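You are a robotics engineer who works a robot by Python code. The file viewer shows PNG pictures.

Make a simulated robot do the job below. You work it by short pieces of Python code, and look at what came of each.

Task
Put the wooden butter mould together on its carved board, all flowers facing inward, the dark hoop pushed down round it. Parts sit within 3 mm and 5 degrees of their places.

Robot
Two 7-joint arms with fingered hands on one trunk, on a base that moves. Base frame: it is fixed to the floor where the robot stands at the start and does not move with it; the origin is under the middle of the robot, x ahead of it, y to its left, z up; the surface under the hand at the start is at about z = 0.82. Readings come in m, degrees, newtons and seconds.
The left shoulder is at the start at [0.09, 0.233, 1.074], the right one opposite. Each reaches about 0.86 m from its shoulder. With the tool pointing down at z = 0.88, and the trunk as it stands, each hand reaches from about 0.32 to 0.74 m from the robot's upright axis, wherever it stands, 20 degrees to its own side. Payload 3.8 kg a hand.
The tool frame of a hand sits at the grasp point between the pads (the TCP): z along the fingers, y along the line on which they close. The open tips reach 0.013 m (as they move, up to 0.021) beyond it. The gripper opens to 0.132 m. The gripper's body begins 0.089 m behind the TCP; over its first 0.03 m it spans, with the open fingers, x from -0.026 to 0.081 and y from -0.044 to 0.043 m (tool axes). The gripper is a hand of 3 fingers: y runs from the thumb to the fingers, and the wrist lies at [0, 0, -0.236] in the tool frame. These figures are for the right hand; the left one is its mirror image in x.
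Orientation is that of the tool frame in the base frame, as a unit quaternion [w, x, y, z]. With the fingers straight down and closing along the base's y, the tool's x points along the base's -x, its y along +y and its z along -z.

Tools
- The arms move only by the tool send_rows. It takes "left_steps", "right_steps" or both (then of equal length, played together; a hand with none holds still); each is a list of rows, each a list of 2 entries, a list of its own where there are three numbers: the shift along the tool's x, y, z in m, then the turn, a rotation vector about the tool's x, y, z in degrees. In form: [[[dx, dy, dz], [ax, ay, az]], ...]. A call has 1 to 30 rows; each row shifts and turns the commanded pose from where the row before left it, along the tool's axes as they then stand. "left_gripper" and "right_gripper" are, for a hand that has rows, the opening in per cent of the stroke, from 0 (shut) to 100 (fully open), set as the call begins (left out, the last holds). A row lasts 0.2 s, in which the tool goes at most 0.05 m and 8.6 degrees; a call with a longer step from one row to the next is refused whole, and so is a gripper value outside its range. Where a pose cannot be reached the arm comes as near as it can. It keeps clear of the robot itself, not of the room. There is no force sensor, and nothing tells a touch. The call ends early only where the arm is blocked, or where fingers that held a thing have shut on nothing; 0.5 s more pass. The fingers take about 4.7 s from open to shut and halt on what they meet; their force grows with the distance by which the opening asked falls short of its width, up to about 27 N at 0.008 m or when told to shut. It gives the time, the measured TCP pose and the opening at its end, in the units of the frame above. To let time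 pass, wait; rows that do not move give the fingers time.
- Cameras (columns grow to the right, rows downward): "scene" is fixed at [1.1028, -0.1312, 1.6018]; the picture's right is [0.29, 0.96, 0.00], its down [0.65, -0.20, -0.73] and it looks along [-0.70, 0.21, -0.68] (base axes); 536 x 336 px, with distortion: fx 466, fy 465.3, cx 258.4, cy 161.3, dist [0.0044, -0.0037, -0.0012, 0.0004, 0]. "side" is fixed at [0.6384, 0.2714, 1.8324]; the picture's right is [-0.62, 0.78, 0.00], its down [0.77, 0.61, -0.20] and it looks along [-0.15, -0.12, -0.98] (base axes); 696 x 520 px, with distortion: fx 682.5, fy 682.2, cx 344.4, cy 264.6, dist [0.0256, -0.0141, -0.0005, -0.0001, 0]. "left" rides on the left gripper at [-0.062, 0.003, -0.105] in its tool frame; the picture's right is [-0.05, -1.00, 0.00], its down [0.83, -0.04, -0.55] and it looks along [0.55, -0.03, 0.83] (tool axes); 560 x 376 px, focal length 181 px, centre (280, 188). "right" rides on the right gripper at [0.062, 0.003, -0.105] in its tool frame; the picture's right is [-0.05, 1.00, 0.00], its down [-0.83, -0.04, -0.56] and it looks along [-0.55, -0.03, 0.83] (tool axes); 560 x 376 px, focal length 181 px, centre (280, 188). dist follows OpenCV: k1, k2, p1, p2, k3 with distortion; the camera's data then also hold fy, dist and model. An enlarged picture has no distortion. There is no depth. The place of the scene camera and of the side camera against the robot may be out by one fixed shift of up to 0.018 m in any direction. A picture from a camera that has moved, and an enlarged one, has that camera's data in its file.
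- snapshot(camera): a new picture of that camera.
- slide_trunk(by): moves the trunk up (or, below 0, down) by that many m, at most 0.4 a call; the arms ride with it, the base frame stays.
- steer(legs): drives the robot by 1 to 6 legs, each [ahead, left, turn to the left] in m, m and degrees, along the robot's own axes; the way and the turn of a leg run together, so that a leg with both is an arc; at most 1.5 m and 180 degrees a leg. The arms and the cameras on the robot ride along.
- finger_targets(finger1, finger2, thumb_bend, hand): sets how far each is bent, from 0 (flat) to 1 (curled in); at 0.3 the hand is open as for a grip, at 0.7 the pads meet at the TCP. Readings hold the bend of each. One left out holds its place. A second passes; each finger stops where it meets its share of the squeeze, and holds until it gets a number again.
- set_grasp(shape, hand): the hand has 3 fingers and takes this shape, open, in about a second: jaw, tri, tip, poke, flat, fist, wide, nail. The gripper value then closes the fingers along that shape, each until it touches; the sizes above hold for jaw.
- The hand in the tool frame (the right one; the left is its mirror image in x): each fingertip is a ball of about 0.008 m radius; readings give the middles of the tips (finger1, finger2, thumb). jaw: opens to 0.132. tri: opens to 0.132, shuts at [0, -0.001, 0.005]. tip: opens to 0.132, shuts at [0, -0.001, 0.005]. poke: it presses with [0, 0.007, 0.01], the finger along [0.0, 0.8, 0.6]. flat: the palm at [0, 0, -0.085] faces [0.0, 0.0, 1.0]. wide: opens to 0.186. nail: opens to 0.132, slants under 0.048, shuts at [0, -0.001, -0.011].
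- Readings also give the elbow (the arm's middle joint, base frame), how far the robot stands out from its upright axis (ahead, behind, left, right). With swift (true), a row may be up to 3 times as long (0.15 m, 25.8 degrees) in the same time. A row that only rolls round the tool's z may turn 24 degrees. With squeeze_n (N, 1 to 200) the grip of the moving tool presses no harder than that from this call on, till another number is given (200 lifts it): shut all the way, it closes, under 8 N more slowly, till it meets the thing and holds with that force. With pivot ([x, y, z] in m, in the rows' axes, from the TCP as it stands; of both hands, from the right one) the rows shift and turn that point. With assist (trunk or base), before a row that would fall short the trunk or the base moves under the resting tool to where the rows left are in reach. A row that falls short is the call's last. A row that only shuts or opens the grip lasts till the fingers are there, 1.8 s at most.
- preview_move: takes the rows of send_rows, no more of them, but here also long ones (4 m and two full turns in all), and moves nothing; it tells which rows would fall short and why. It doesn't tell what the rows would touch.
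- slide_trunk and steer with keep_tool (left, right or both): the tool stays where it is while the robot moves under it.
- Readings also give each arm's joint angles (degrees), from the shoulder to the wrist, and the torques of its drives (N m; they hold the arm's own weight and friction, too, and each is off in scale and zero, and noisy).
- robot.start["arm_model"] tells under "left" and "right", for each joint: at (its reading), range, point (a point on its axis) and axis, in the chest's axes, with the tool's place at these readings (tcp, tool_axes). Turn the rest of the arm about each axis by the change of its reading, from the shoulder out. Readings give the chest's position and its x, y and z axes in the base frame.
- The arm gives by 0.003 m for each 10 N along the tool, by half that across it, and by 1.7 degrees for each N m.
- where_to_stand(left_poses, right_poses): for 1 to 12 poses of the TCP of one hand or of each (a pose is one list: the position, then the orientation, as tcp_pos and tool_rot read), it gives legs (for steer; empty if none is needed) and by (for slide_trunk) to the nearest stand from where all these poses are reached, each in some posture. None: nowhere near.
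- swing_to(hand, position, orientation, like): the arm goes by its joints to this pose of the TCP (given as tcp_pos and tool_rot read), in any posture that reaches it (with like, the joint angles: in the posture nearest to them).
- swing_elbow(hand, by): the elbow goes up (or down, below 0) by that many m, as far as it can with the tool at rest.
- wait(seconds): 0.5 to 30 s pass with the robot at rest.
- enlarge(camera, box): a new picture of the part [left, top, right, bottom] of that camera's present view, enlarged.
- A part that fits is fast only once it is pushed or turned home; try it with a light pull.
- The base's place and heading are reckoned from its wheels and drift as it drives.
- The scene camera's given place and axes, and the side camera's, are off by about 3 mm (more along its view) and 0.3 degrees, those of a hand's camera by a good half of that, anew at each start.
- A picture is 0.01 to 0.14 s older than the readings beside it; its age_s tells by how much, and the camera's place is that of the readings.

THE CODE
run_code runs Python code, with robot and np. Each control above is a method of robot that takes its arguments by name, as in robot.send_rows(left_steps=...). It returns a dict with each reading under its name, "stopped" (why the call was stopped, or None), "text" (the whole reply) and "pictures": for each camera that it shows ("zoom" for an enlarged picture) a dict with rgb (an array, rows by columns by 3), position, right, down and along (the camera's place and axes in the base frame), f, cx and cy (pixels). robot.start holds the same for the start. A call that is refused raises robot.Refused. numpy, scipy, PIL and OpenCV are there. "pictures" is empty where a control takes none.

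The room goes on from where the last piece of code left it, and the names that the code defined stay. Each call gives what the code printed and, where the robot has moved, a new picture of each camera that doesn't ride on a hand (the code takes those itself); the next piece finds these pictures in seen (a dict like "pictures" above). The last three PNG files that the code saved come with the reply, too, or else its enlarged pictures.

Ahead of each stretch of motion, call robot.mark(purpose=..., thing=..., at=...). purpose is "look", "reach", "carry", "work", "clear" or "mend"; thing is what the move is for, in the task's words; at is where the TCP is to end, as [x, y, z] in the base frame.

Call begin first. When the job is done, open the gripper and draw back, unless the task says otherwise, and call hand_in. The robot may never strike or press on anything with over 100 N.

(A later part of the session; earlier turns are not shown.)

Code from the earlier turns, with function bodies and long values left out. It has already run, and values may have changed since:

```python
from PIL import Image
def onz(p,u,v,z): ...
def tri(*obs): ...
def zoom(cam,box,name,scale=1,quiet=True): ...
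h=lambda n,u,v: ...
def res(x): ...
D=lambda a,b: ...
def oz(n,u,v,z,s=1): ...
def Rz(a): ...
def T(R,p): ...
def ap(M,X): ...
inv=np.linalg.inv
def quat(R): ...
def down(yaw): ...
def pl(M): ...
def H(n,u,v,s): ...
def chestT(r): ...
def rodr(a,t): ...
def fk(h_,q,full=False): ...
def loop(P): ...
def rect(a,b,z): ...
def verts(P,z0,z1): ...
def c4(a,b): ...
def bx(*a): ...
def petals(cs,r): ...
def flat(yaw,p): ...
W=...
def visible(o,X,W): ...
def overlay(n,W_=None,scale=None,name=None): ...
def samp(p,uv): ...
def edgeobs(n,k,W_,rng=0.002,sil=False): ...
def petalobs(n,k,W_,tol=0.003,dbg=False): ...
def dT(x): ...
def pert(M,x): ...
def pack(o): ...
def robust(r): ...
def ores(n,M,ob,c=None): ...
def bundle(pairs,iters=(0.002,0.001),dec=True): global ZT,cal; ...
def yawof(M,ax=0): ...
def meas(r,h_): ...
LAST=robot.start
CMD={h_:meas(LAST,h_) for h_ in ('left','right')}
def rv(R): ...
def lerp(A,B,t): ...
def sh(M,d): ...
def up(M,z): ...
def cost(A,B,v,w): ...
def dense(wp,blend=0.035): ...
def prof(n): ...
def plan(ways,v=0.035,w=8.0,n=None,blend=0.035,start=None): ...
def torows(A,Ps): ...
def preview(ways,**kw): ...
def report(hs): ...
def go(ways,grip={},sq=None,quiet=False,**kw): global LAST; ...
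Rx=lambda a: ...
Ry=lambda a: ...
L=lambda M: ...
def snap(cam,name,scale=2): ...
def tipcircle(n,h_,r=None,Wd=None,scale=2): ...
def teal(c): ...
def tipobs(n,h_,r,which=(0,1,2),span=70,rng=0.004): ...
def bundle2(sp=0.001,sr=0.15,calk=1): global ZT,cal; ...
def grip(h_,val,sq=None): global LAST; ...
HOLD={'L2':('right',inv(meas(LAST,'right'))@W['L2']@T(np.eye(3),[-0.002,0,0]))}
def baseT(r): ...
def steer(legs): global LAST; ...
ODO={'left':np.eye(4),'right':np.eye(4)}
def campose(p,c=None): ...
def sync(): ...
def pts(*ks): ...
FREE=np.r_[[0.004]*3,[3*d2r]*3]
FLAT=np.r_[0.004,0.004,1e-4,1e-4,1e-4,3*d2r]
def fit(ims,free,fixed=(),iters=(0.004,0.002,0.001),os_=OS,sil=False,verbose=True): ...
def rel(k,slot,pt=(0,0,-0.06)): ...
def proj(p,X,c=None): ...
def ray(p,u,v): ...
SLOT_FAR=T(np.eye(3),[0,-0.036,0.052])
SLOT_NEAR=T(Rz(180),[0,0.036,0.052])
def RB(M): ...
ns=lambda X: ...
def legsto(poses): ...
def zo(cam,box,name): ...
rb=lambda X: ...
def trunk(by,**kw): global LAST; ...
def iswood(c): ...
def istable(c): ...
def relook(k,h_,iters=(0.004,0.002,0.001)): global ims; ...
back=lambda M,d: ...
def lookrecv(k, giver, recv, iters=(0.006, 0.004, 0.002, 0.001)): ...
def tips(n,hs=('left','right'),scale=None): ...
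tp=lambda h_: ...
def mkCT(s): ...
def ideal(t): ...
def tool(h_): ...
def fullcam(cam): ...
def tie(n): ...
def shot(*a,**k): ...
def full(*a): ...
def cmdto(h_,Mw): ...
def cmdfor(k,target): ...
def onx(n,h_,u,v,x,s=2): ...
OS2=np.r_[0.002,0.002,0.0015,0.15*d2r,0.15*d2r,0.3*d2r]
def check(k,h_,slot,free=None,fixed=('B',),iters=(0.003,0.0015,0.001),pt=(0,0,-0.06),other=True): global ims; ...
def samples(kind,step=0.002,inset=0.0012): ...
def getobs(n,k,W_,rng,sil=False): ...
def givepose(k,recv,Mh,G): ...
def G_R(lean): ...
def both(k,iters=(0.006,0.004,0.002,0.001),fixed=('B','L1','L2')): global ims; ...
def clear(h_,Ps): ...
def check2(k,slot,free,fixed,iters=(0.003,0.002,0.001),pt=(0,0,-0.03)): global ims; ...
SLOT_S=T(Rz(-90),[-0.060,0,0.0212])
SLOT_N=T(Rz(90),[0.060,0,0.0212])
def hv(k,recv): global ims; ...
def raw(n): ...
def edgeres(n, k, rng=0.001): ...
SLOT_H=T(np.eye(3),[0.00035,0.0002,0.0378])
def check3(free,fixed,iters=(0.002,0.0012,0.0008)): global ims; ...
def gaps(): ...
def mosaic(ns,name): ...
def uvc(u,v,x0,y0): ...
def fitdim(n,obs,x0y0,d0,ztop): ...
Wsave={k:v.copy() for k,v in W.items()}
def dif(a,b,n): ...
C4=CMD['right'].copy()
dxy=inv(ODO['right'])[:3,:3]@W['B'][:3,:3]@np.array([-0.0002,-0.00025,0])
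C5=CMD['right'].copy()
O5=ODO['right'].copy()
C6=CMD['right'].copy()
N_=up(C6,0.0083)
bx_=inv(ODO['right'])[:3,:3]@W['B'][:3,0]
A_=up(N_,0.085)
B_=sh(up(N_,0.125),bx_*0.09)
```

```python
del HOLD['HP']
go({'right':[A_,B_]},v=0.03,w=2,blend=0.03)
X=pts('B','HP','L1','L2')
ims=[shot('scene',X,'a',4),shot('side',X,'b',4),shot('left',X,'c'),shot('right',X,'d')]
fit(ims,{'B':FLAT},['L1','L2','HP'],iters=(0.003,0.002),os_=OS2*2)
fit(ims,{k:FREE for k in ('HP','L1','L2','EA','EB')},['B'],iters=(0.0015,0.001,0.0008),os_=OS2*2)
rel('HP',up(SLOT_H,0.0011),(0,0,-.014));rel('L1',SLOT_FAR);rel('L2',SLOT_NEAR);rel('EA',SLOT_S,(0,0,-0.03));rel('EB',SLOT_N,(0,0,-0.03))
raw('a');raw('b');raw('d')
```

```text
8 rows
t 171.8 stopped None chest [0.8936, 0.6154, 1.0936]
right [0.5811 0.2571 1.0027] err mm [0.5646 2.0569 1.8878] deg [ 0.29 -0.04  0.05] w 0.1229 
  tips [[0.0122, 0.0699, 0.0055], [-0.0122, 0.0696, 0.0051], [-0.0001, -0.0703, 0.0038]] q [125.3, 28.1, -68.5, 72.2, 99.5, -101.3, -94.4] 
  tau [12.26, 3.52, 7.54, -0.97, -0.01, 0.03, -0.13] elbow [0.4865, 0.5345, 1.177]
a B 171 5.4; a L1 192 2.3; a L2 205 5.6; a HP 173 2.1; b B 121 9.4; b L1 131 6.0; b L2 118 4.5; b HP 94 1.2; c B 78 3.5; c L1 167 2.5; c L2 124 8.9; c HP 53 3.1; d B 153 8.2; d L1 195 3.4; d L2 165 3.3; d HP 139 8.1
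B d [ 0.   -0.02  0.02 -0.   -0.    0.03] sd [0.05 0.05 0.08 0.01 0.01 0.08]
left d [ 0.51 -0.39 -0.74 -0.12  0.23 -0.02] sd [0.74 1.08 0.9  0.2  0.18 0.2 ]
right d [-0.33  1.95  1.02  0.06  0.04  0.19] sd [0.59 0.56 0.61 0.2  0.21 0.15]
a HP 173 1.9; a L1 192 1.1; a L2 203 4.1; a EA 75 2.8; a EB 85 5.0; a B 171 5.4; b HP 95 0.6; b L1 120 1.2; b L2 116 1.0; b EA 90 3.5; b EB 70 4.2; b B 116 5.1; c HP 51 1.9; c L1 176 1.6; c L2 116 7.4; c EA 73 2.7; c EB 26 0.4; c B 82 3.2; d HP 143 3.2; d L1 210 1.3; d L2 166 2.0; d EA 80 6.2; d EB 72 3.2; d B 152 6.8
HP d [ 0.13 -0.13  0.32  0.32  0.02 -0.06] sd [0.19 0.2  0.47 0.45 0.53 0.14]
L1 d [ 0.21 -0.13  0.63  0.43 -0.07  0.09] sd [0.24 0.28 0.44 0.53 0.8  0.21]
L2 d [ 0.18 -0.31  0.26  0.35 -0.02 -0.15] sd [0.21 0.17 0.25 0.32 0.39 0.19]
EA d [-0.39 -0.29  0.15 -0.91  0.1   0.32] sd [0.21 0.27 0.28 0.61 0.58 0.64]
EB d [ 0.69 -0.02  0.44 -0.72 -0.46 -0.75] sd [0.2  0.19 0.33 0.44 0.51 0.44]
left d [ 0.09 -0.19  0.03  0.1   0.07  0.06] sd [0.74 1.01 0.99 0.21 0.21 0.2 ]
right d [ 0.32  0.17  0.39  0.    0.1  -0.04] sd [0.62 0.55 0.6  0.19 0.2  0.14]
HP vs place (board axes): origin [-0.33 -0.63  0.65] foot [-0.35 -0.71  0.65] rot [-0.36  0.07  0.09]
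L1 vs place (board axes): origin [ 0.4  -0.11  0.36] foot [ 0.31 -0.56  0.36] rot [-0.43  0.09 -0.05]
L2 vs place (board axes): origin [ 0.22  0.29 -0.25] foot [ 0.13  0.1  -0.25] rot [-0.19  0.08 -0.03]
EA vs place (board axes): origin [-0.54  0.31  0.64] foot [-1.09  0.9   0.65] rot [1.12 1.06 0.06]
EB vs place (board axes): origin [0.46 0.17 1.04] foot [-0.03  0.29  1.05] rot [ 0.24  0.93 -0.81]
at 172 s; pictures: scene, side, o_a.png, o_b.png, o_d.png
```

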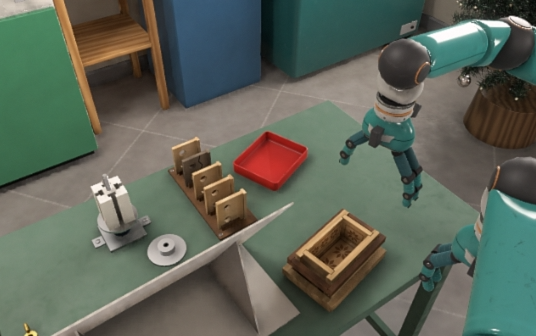

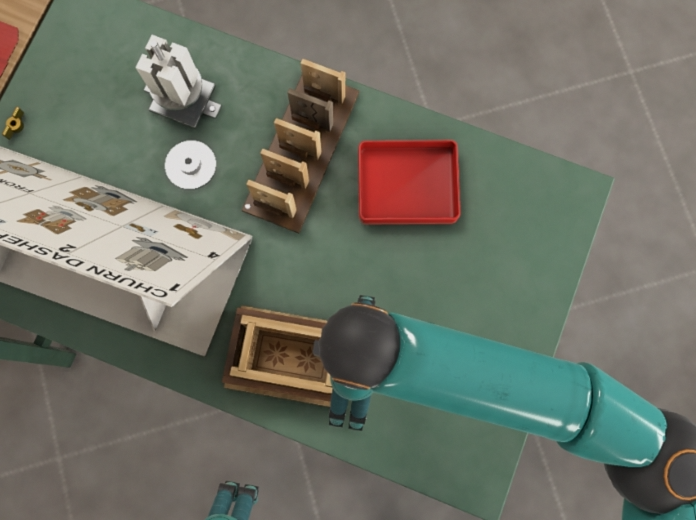

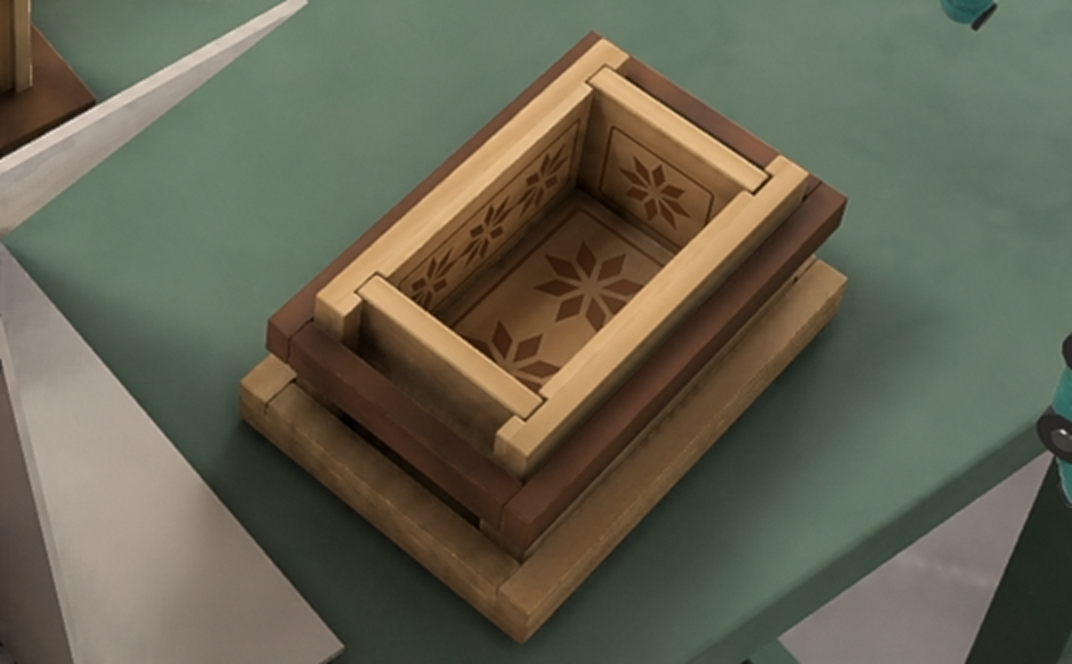

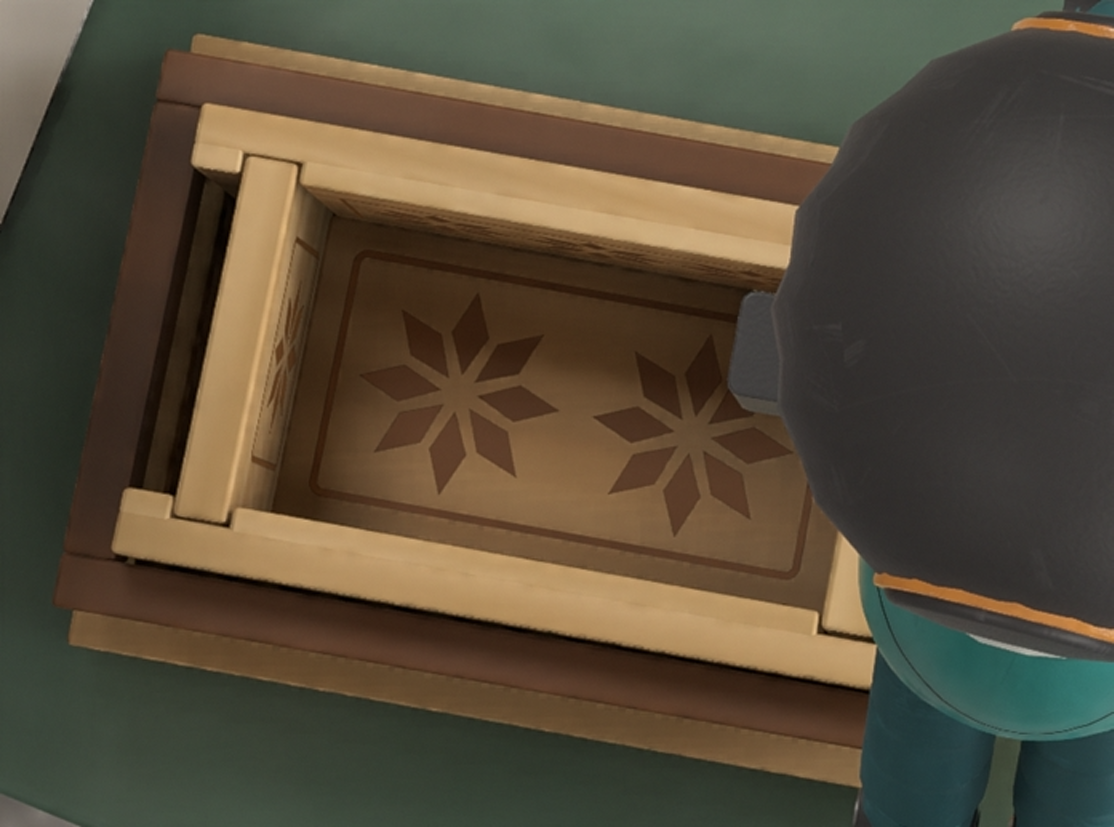

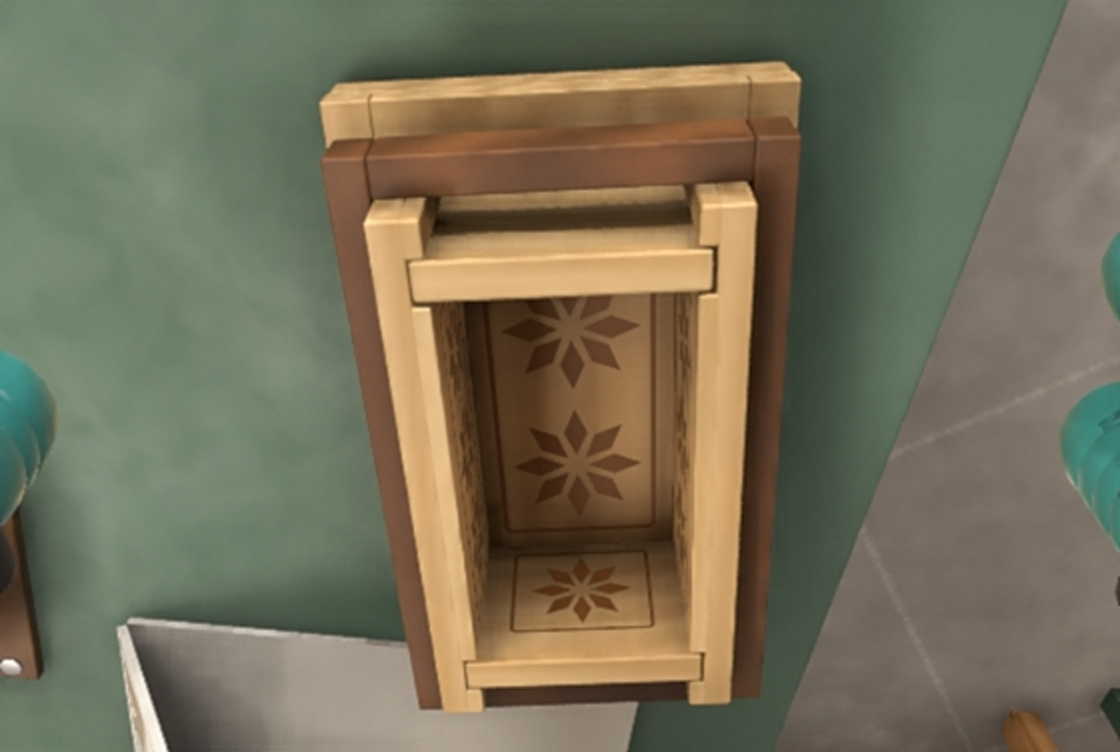

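```python
for cam,n in (('scene','m1'),('side','m2')):
    a=robot.start['pictures'][cam]['rgb'];b=robot.snapshot(camera=cam)['pictures'][cam]['rgb']
    d=np.clip(np.abs(a.astype(int)-b.astype(int))*3,0,255).astype(np.uint8)
    Image.fromarray(np.hstack([a,b,d])).save(n+'.png')
raw('c')
```

```text
at 172 s; pictures: m1.png, o_c.png
```

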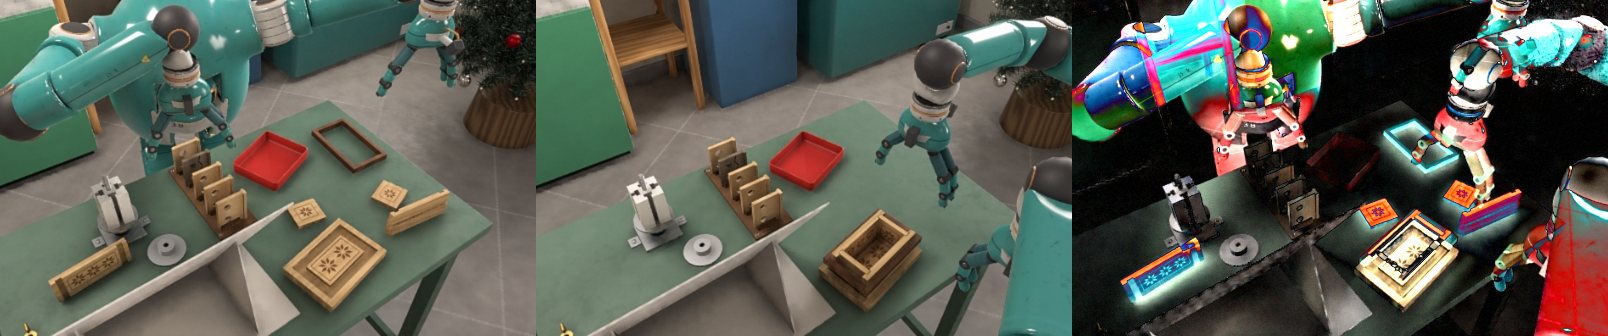

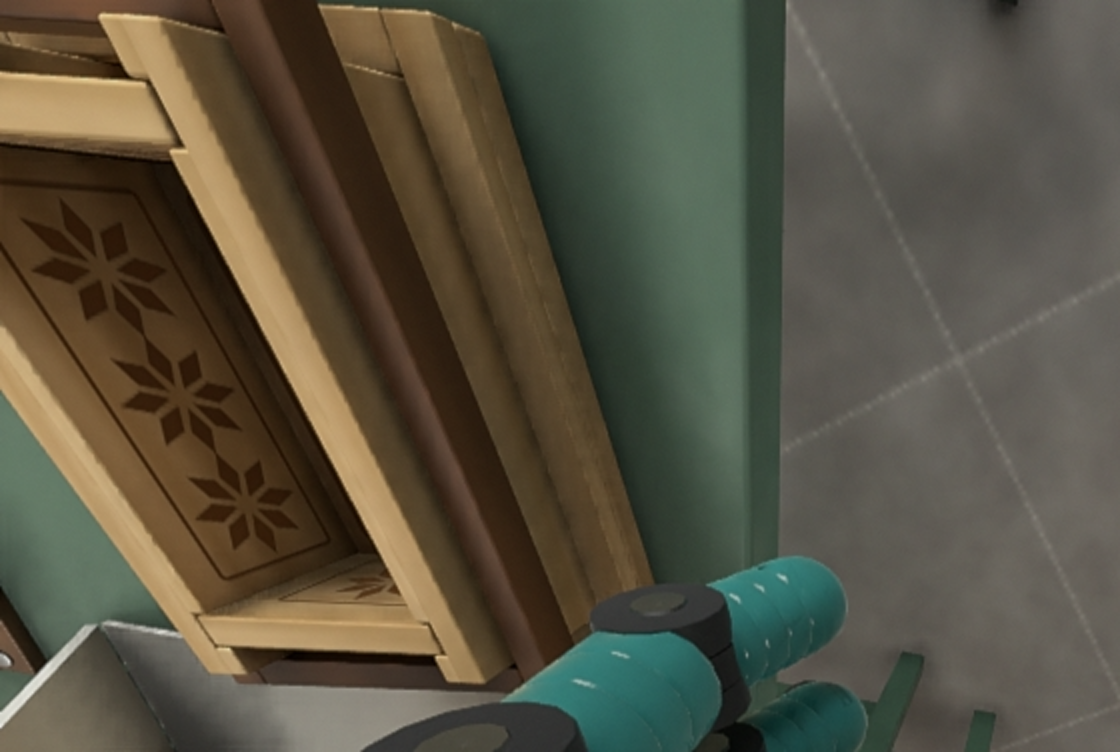

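Request:
hand_in()

```text
Handed in.
```

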